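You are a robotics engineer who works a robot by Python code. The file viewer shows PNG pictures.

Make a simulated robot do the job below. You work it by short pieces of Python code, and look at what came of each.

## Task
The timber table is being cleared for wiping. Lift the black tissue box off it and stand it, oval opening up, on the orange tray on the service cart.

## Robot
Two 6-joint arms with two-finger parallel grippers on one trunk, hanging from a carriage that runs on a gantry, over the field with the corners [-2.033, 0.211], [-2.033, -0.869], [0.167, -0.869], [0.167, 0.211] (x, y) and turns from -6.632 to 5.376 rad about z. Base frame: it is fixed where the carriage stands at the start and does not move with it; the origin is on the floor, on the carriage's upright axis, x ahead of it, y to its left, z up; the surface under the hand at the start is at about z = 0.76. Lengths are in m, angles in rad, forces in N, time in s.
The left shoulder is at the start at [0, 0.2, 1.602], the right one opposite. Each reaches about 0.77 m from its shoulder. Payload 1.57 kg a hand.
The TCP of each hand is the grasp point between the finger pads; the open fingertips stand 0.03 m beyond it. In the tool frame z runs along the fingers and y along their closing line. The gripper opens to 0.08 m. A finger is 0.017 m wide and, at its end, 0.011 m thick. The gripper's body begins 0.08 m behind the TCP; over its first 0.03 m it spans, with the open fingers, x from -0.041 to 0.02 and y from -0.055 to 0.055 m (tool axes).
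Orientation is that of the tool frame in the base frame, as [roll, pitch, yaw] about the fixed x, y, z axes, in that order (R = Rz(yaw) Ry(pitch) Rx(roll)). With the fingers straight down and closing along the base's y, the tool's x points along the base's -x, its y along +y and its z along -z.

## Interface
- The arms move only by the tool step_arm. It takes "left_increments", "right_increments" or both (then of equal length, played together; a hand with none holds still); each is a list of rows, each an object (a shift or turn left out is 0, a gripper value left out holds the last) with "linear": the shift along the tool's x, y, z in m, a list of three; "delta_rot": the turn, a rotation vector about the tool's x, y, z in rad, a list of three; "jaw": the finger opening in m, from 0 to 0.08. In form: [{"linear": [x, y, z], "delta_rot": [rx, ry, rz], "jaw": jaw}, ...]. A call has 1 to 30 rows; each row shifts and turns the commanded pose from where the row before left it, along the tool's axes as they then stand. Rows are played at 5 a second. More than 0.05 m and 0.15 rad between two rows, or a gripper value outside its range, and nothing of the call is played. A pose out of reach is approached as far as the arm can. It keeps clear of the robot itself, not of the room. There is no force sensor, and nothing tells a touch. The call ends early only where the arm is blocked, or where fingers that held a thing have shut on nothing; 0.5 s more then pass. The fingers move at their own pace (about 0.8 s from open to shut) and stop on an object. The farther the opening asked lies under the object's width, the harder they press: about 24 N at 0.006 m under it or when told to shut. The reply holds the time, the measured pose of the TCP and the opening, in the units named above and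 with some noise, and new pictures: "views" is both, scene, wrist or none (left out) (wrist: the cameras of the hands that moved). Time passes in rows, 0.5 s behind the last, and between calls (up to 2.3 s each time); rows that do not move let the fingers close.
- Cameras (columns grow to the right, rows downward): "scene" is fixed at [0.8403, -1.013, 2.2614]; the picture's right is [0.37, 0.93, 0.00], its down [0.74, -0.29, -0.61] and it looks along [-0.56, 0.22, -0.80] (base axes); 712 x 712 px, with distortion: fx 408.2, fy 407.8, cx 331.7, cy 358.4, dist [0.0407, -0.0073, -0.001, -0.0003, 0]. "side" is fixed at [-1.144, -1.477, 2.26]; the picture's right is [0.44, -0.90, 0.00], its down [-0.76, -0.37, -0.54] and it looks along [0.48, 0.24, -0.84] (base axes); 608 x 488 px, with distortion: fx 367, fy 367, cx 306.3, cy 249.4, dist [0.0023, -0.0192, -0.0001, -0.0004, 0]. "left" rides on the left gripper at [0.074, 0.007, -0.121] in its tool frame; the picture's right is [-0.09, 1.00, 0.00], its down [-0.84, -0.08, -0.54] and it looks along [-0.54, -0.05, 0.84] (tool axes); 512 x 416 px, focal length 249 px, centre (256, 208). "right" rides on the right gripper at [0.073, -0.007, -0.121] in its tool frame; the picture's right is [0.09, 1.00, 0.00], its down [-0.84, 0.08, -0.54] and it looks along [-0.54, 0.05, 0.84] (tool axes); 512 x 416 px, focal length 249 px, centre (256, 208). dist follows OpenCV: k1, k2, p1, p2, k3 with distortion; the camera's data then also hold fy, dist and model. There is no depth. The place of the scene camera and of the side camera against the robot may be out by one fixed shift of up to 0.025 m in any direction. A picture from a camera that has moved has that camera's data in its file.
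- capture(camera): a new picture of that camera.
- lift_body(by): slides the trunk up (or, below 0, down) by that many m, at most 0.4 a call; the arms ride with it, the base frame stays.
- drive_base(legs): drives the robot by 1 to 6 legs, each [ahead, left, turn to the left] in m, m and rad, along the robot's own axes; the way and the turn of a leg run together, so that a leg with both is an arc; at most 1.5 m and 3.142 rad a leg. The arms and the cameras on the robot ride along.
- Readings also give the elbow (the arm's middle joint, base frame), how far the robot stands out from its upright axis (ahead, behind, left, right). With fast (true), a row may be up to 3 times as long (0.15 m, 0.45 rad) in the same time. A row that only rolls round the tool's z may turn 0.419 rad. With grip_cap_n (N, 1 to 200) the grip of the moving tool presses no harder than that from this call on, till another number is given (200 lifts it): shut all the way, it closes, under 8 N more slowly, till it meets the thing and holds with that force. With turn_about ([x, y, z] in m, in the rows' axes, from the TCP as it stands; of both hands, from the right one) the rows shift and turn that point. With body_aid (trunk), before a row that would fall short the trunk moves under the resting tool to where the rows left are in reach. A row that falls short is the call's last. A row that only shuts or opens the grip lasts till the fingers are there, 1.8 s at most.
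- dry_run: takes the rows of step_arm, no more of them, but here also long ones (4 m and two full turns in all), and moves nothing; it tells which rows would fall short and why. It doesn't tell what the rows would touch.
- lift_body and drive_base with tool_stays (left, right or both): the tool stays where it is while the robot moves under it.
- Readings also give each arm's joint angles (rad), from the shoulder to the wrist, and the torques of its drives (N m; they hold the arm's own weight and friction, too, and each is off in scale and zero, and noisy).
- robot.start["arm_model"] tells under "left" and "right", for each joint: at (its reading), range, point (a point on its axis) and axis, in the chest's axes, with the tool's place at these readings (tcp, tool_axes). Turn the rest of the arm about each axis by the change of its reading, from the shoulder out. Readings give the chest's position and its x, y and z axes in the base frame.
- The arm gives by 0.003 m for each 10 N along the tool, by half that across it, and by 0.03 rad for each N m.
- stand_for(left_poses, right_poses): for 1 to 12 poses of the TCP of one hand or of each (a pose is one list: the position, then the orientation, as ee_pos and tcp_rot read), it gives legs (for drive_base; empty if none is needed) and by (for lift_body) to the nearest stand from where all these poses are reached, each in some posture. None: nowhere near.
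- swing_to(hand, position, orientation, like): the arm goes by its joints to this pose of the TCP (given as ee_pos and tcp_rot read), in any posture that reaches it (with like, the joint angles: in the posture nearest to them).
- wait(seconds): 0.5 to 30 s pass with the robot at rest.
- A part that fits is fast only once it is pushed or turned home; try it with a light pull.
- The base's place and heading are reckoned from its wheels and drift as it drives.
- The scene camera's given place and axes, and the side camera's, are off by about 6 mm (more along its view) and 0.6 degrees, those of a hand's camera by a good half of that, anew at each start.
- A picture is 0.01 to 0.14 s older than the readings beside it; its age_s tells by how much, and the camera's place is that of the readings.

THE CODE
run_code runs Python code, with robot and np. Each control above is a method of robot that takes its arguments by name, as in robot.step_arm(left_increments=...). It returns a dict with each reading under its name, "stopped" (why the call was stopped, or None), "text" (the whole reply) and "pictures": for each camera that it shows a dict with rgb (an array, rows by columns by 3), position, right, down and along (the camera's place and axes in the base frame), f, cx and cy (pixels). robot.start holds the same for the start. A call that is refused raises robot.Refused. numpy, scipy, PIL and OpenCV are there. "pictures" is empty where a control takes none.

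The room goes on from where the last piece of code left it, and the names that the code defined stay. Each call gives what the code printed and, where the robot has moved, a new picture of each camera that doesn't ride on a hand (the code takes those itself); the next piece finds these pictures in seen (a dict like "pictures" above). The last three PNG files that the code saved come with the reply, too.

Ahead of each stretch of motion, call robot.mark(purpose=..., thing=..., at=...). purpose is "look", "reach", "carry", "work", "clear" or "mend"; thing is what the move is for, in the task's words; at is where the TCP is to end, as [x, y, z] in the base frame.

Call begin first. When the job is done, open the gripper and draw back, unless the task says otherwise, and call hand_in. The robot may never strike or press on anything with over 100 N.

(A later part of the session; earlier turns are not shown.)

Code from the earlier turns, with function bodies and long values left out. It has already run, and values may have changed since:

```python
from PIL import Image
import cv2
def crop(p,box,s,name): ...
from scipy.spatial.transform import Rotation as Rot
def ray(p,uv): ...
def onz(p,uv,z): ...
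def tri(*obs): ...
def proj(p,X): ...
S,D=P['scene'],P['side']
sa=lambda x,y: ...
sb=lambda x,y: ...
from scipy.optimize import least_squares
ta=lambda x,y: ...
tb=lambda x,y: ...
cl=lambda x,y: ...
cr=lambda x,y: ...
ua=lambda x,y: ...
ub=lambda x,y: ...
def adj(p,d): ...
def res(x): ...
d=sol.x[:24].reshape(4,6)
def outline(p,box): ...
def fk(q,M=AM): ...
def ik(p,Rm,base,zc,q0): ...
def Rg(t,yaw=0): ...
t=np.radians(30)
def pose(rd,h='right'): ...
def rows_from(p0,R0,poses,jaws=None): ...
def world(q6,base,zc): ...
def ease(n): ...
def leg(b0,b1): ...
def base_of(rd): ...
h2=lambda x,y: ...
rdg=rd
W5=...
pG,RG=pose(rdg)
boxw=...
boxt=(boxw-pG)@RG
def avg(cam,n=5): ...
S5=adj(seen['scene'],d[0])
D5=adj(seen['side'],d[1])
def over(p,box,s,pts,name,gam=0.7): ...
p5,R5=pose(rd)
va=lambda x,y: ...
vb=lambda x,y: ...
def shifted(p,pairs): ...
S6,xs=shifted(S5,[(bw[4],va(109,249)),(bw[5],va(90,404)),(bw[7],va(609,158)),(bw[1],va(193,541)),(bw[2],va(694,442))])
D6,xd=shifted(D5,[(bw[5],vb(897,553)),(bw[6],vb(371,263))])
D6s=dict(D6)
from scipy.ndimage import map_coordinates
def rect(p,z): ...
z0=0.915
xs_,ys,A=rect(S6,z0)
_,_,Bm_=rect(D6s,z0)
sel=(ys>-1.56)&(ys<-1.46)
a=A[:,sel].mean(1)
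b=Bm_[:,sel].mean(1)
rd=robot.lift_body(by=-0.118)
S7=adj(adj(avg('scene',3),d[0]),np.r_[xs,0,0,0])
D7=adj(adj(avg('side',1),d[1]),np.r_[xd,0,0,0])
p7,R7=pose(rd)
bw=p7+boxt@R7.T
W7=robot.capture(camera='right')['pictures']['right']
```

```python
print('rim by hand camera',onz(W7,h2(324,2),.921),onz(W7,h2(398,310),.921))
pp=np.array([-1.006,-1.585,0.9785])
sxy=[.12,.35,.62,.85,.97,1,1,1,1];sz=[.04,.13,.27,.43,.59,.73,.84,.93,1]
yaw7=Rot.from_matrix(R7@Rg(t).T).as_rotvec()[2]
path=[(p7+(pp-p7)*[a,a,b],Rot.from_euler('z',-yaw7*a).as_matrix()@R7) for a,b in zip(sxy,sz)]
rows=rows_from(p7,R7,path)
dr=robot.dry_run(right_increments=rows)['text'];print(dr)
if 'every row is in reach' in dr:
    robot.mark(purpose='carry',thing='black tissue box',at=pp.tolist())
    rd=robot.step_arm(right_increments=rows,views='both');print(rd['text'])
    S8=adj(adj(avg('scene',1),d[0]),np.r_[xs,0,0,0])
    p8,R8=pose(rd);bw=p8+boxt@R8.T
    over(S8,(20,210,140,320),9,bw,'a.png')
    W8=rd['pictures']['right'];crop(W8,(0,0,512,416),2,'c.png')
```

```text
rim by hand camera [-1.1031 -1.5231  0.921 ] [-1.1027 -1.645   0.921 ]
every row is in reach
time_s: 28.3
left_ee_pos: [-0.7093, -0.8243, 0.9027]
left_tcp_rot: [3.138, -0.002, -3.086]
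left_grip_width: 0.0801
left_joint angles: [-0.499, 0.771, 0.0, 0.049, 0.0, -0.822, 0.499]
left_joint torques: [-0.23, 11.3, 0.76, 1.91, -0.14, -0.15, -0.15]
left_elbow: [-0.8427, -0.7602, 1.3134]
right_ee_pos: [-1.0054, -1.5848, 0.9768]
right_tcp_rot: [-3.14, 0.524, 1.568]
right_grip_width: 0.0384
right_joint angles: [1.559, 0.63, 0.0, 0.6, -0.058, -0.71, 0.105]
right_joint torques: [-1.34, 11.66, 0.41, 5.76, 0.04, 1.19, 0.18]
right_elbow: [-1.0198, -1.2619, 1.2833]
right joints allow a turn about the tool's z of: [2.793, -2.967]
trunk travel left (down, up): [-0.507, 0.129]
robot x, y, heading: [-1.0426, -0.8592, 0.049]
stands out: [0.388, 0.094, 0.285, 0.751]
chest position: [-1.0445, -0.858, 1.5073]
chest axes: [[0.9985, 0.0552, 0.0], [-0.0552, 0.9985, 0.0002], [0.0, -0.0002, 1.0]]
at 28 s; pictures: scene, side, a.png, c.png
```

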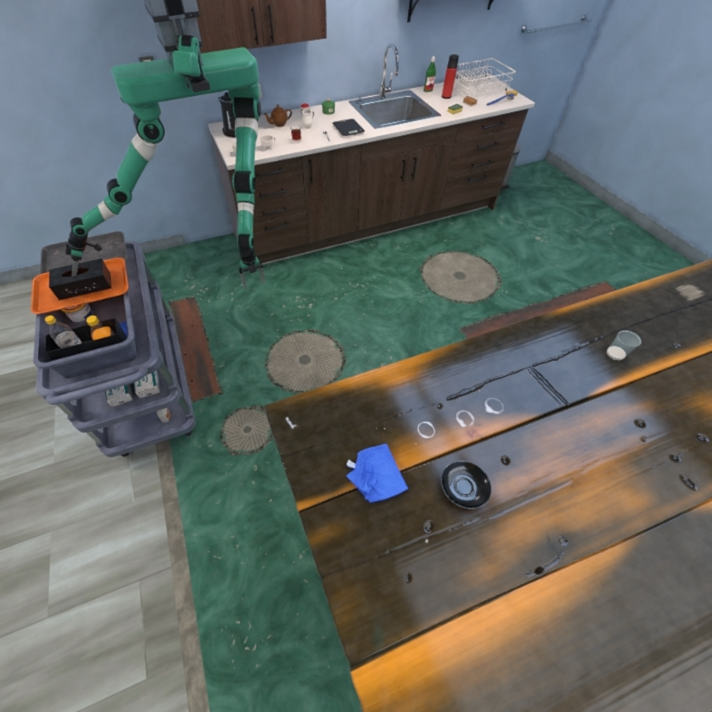

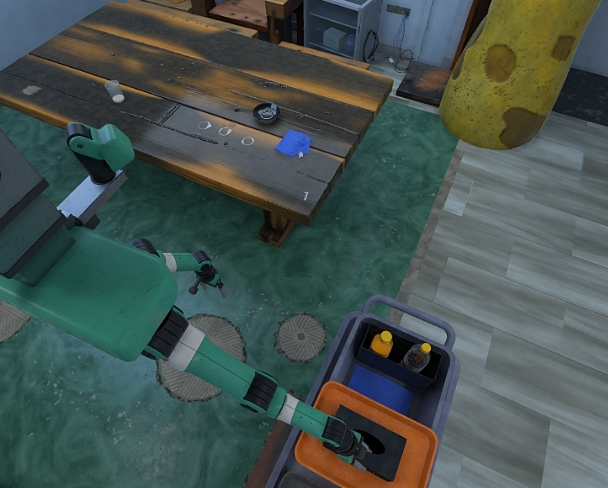

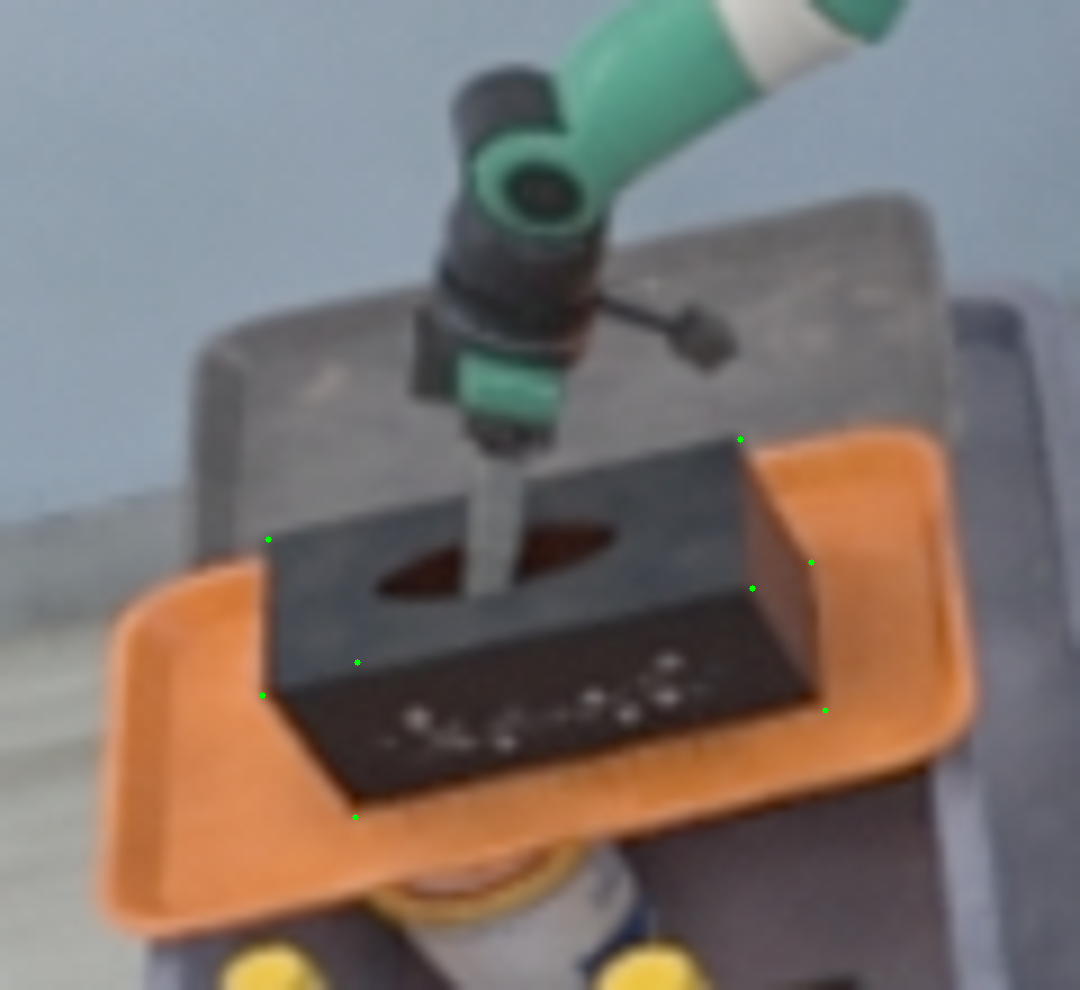

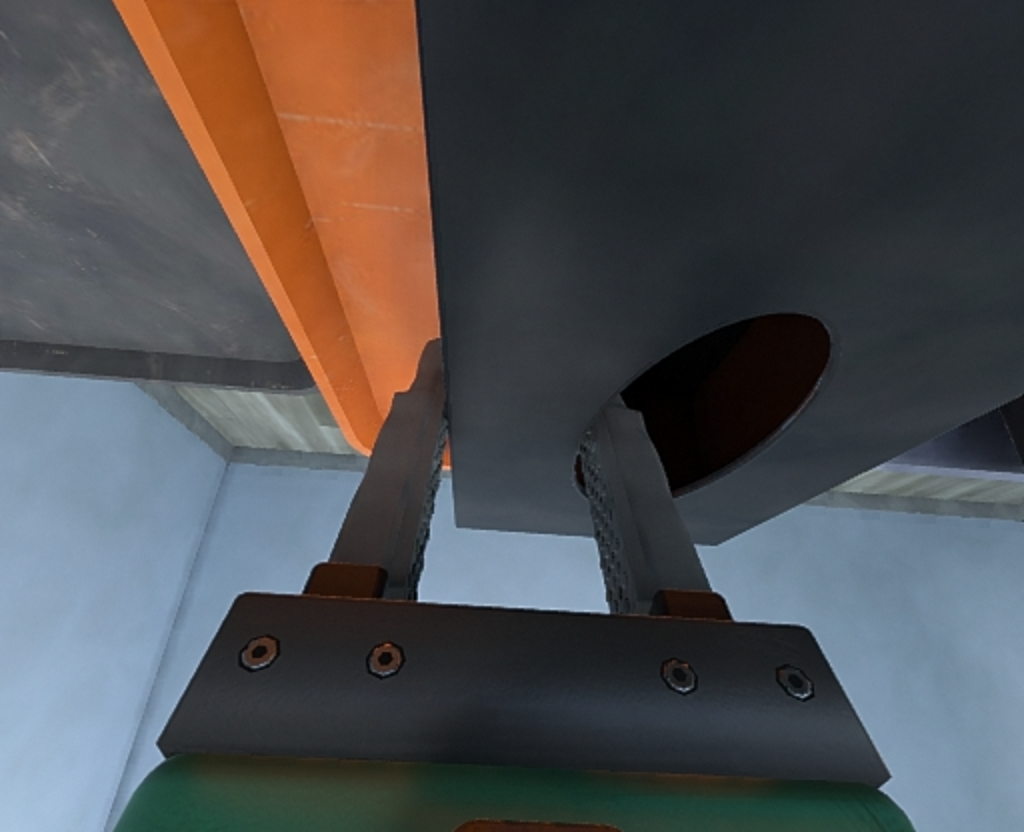

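```python
rows=rows_from(p8,R8,[(p8+np.array([0,0,-0.002*k]),R8) for k in (1,2)])
dr=robot.dry_run(right_increments=rows)['text'];print(dr)
if 'every row is in reach' in dr:
    robot.mark(purpose='carry',thing='black tissue box',at=[-1.0055,-1.585,0.973])
    rd=robot.step_arm(right_increments=rows,views='both');print(rd['text'])
    S9=adj(adj(rd['pictures']['scene'],d[0]),np.r_[xs,0,0,0])
    p9,R9=pose(rd);bw=p9+boxt@R9.T
    over(S9,(20,210,140,320),9,bw,'a.png')
    W9=rd['pictures']['right'];crop(W9,(0,0,512,416),2,'c.png')
```

```text
every row is in reach
time_s: 29.3
left_ee_pos: [-0.7094, -0.8248, 0.9026]
left_tcp_rot: [3.138, -0.002, -3.086]
left_grip_width: 0.0801
left_joint angles: [-0.499, 0.77, 0.0, 0.051, 0.0, -0.824, 0.499]
left_joint torques: [-0.44, 11.09, 0.86, 1.95, -0.13, -0.18, -0.12]
left_elbow: [-0.8427, -0.7602, 1.3134]
right_ee_pos: [-1.0049, -1.5877, 0.9781]
right_tcp_rot: [3.141, 0.524, 1.568]
right_grip_width: 0.0384
right_joint angles: [1.559, 0.642, 0.0, 0.574, -0.056, -0.695, 0.103]
right_joint torques: [-1.1, 7.36, 0.52, 2.88, 0.19, 0.33, 0.11]
right_elbow: [-1.019, -1.2661, 1.2832]
right joints allow a turn about the tool's z of: [2.793, -3.142]
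trunk travel left (down, up): [-0.507, 0.129]
robot x, y, heading: [-1.0426, -0.8591, 0.049]
stands out: [0.388, 0.094, 0.285, 0.753]
chest position: [-1.0445, -0.8583, 1.5074]
chest axes: [[0.9985, 0.0552, 0.0], [-0.0552, 0.9985, -0.0002], [0.0, 0.0002, 1.0]]
at 29 s; pictures: scene, side, a.png, c.png
```

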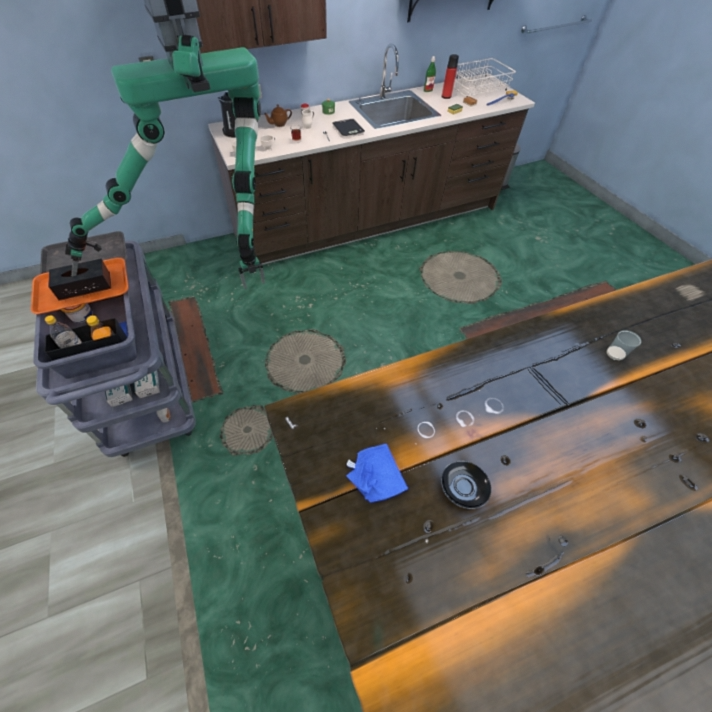

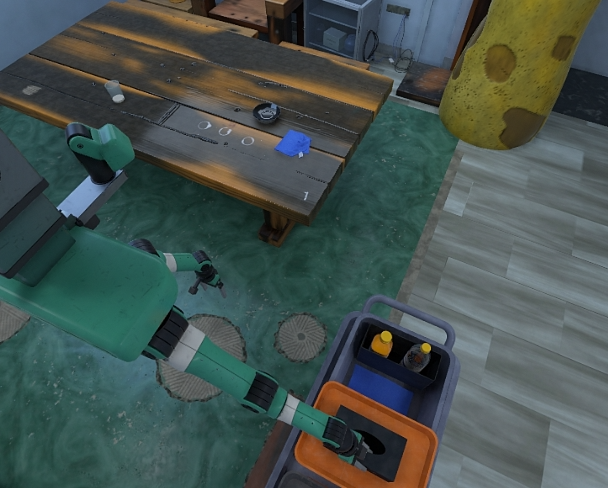

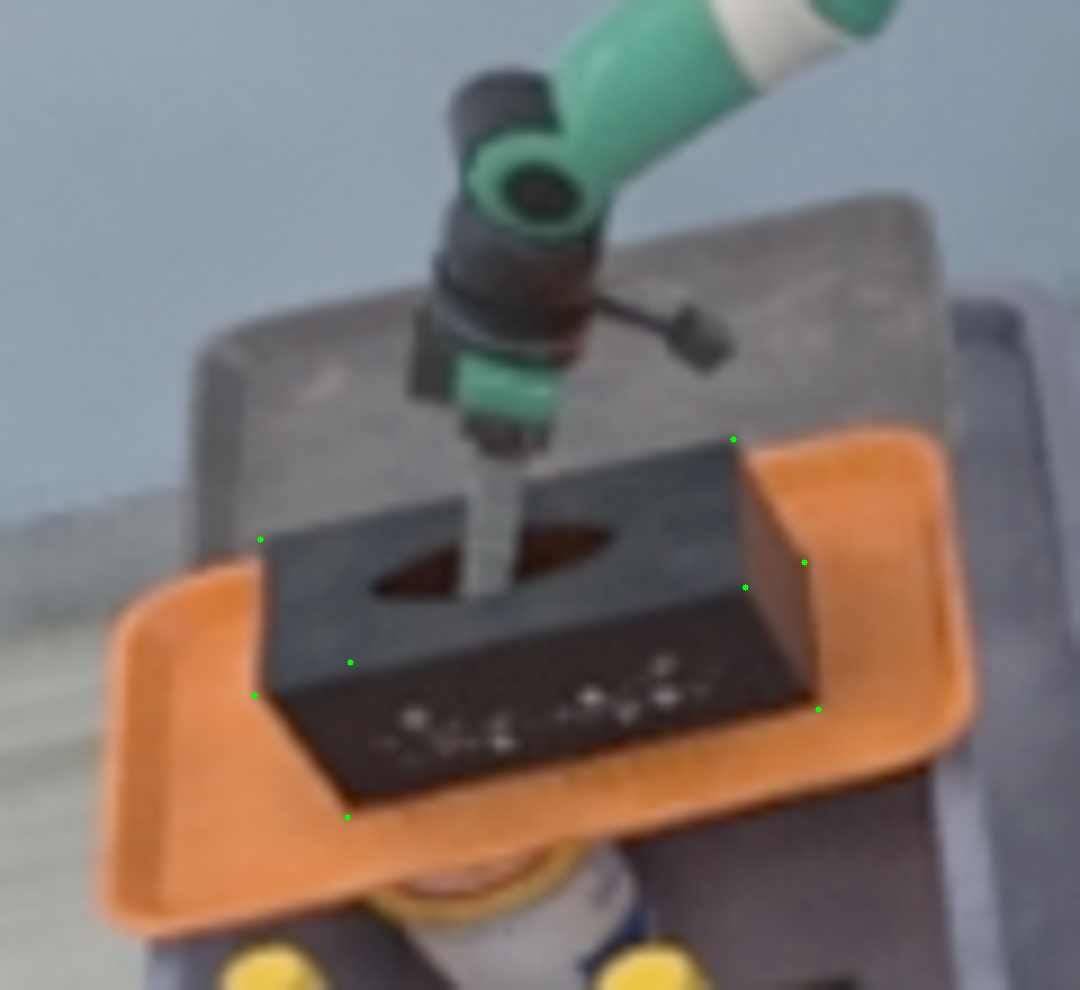

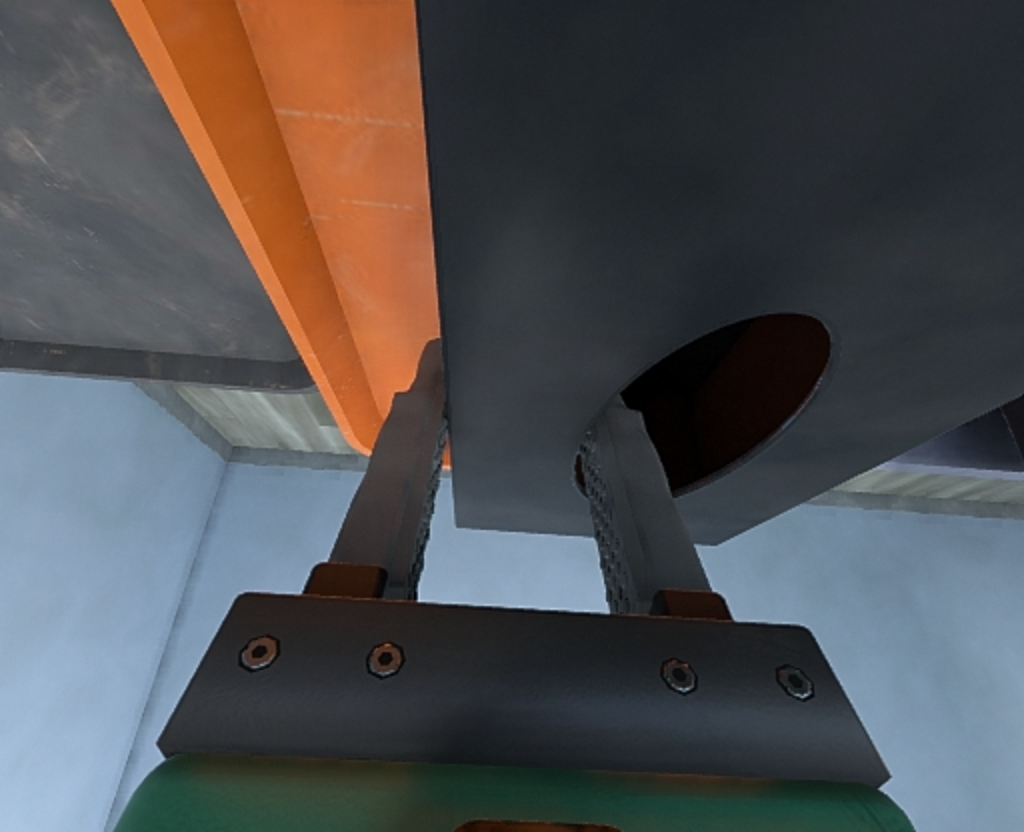

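```python
rows=[{'jaw':0.068}]+rows_from(p9,R9,[(p9+np.array([0,0,0.032*s]),R9) for s in ease(4)])
dr=robot.dry_run(right_increments=rows)['text'];print(dr)
if 'every row is in reach' in dr:
    robot.mark(purpose='clear',thing='black tissue box',at=[-1.005,-1.586,1.13])
    rd=robot.step_arm(right_increments=rows,views='wrist');print(rd['text'])
    crop(rd['pictures']['right'],(0,0,512,416),2,'c.png')
    if rd['stopped'] is None and rd['right_grip_width']>0.064:
        rd=robot.lift_body(by=0.125);print(rd['text'])
        S10=adj(adj(avg('scene',1),d[0]),np.r_[xs,0,0,0]);D10=adj(adj(avg('side',1),d[1]),np.r_[xd,0,0,0])
        over(S10,(20,210,140,320),9,bw,'a.png');over(D10,(285,370,445,488),7,bw,'b.png')
        crop(robot.capture(camera='right')['pictures']['right'],(0,0,512,416),2,'c.png')
```

```text
every row is in reach
time_s: 31.2
left_ee_pos: [-0.7093, -0.8249, 0.9027]
left_tcp_rot: [3.138, -0.002, -3.086]
left_grip_width: 0.0801
left_joint angles: [-0.501, 0.77, 0.0, 0.051, 0.0, -0.824, 0.501]
left_joint torques: [-0.22, 11.3, 0.78, 1.86, -0.11, -0.09, -0.16]
left_elbow: [-0.8427, -0.7602, 1.3134]
right_ee_pos: [-1.0053, -1.5855, 1.006]
right_tcp_rot: [3.141, 0.524, 1.568]
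right_grip_width: 0.068
right_joint angles: [1.559, 0.555, 0.0, 0.869, -0.045, -0.902, 0.087]
right_joint torques: [-1.18, 9.22, 0.51, 5.45, 0.01, 0.57, 0.06]
right_elbow: [-1.018, -1.2466, 1.2664]
right joints allow a turn about the tool's z of: [2.793, -2.967]
trunk travel left (down, up): [-0.507, 0.129]
robot x, y, heading: [-1.0426, -0.8592, 0.049]
stands out: [0.388, 0.094, 0.285, 0.752]
chest position: [-1.0445, -0.8582, 1.5073]
chest axes: [[0.9985, 0.0552, 0.0], [-0.0552, 0.9985, 0.0], [0.0, 0.0, 1.0]]
time_s: 33.1
left_ee_pos: [-0.7091, -0.8244, 1.0271]
left_tcp_rot: [3.138, -0.002, -3.086]
left_grip_width: 0.0801
left_joint angles: [-0.501, 0.768, 0.0, 0.058, 0.0, -0.827, 0.501]
left_joint torques: [-0.23, 11.17, 0.93, 1.76, -0.12, 0.01, -0.13]
left_elbow: [-0.8463, -0.7604, 1.4343]
right_ee_pos: [-1.0069, -1.5851, 1.1311]
right_tcp_rot: [3.141, 0.524, 1.568]
right_grip_width: 0.068
right_joint angles: [1.559, 0.555, 0.0, 0.871, -0.045, -0.904, 0.087]
right_joint torques: [-1.25, 9.33, 0.58, 5.35, 0.04, 0.58, 0.08]
right_elbow: [-1.0228, -1.2478, 1.3916]
trunk travel left (down, up): [-0.632, 0.004]
robot x, y, heading: [-1.0426, -0.8592, 0.049]
stands out: [0.388, 0.094, 0.285, 0.752]
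chest position: [-1.0442, -0.859, 1.6318]
chest axes: [[0.9985, 0.0552, 0.0], [-0.0552, 0.9985, 0.0], [0.0, 0.0, 1.0]]
at 33 s; pictures: scene, side, a.png, b.png, c.png
```

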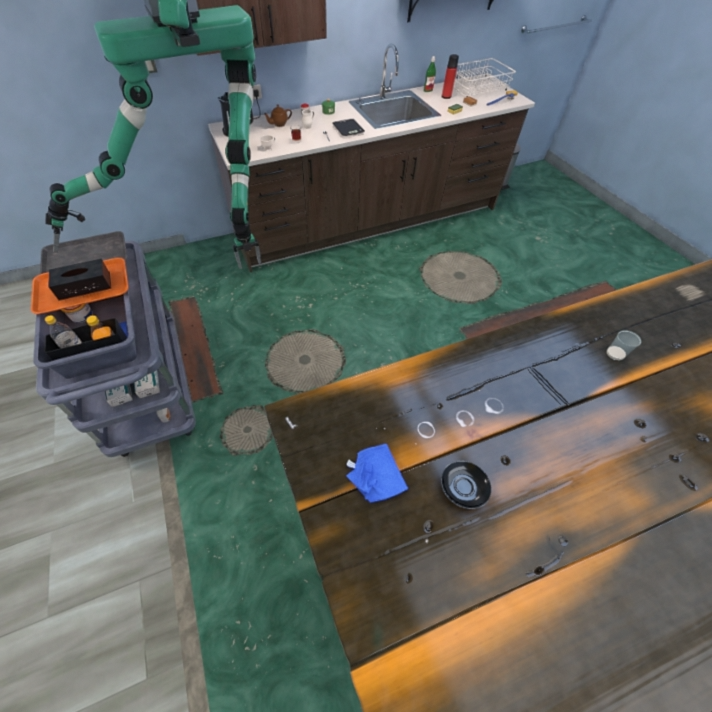

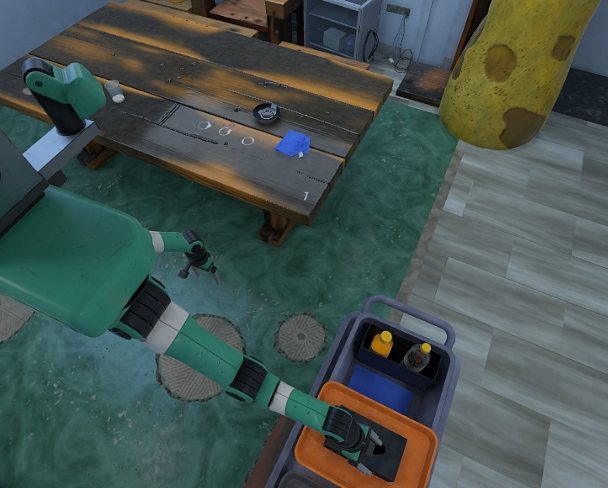

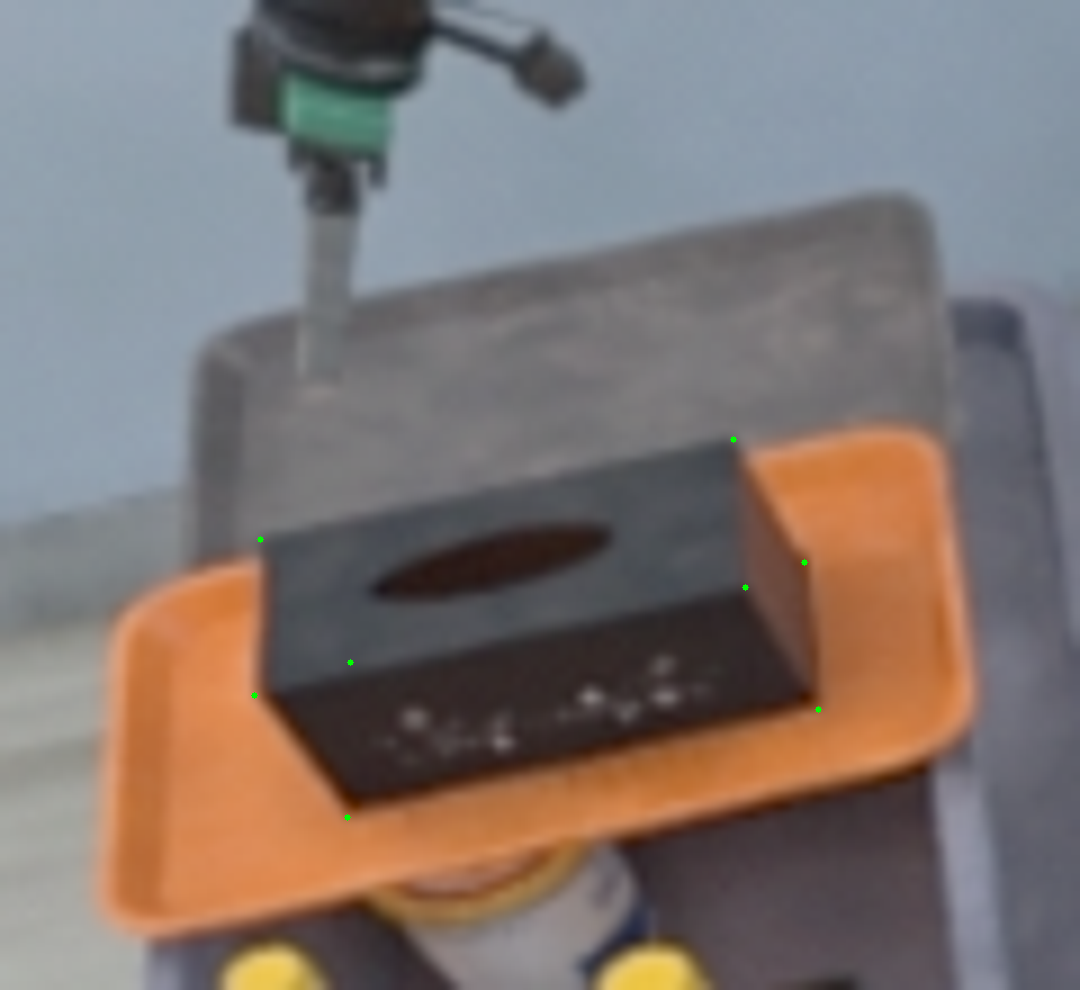

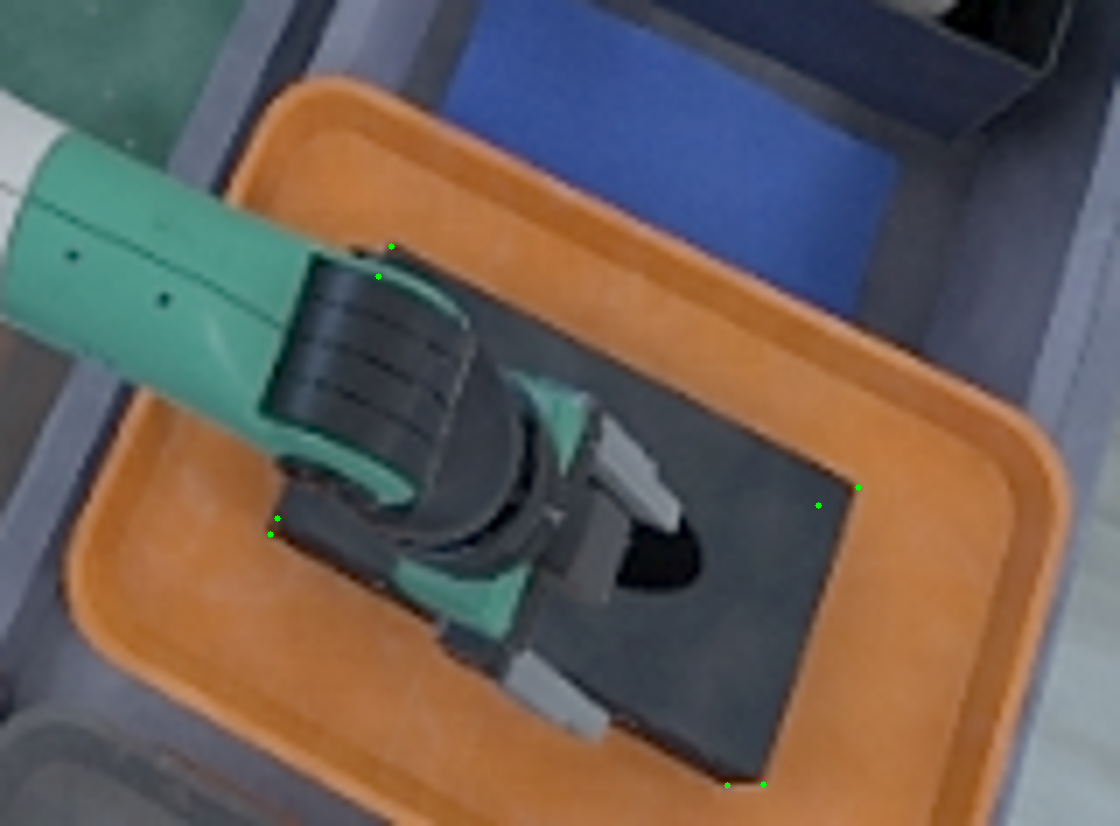

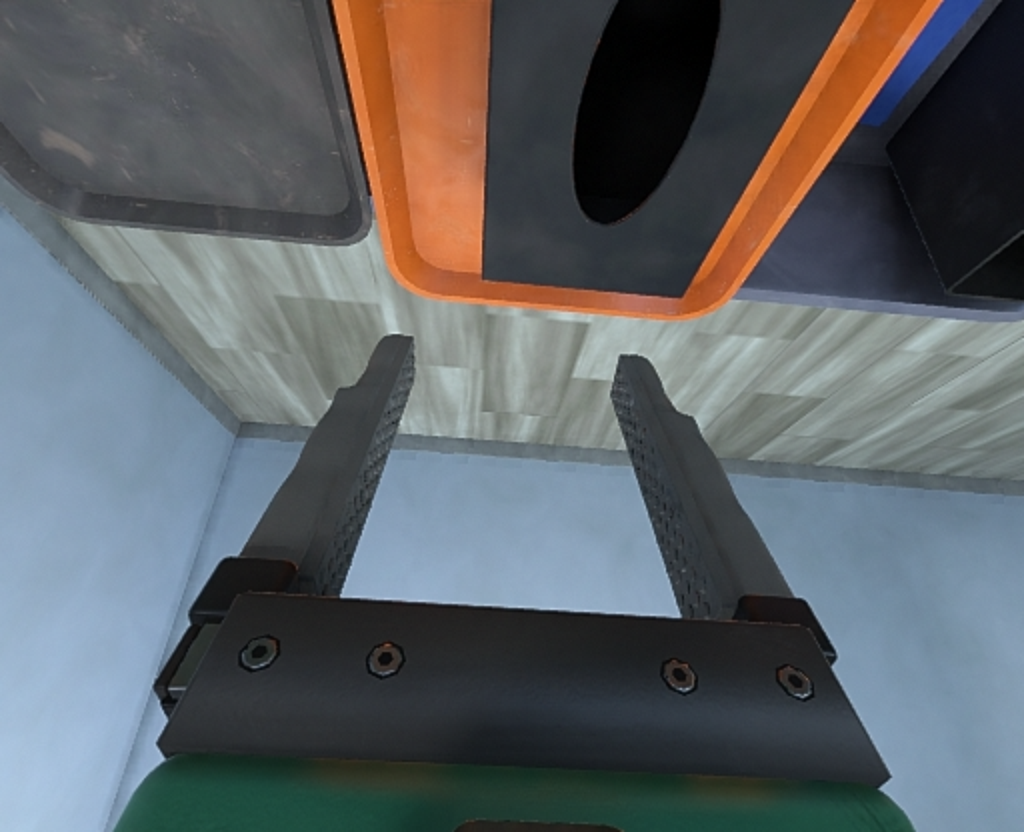

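Request:
hand_in()

```text
Handed in.
```

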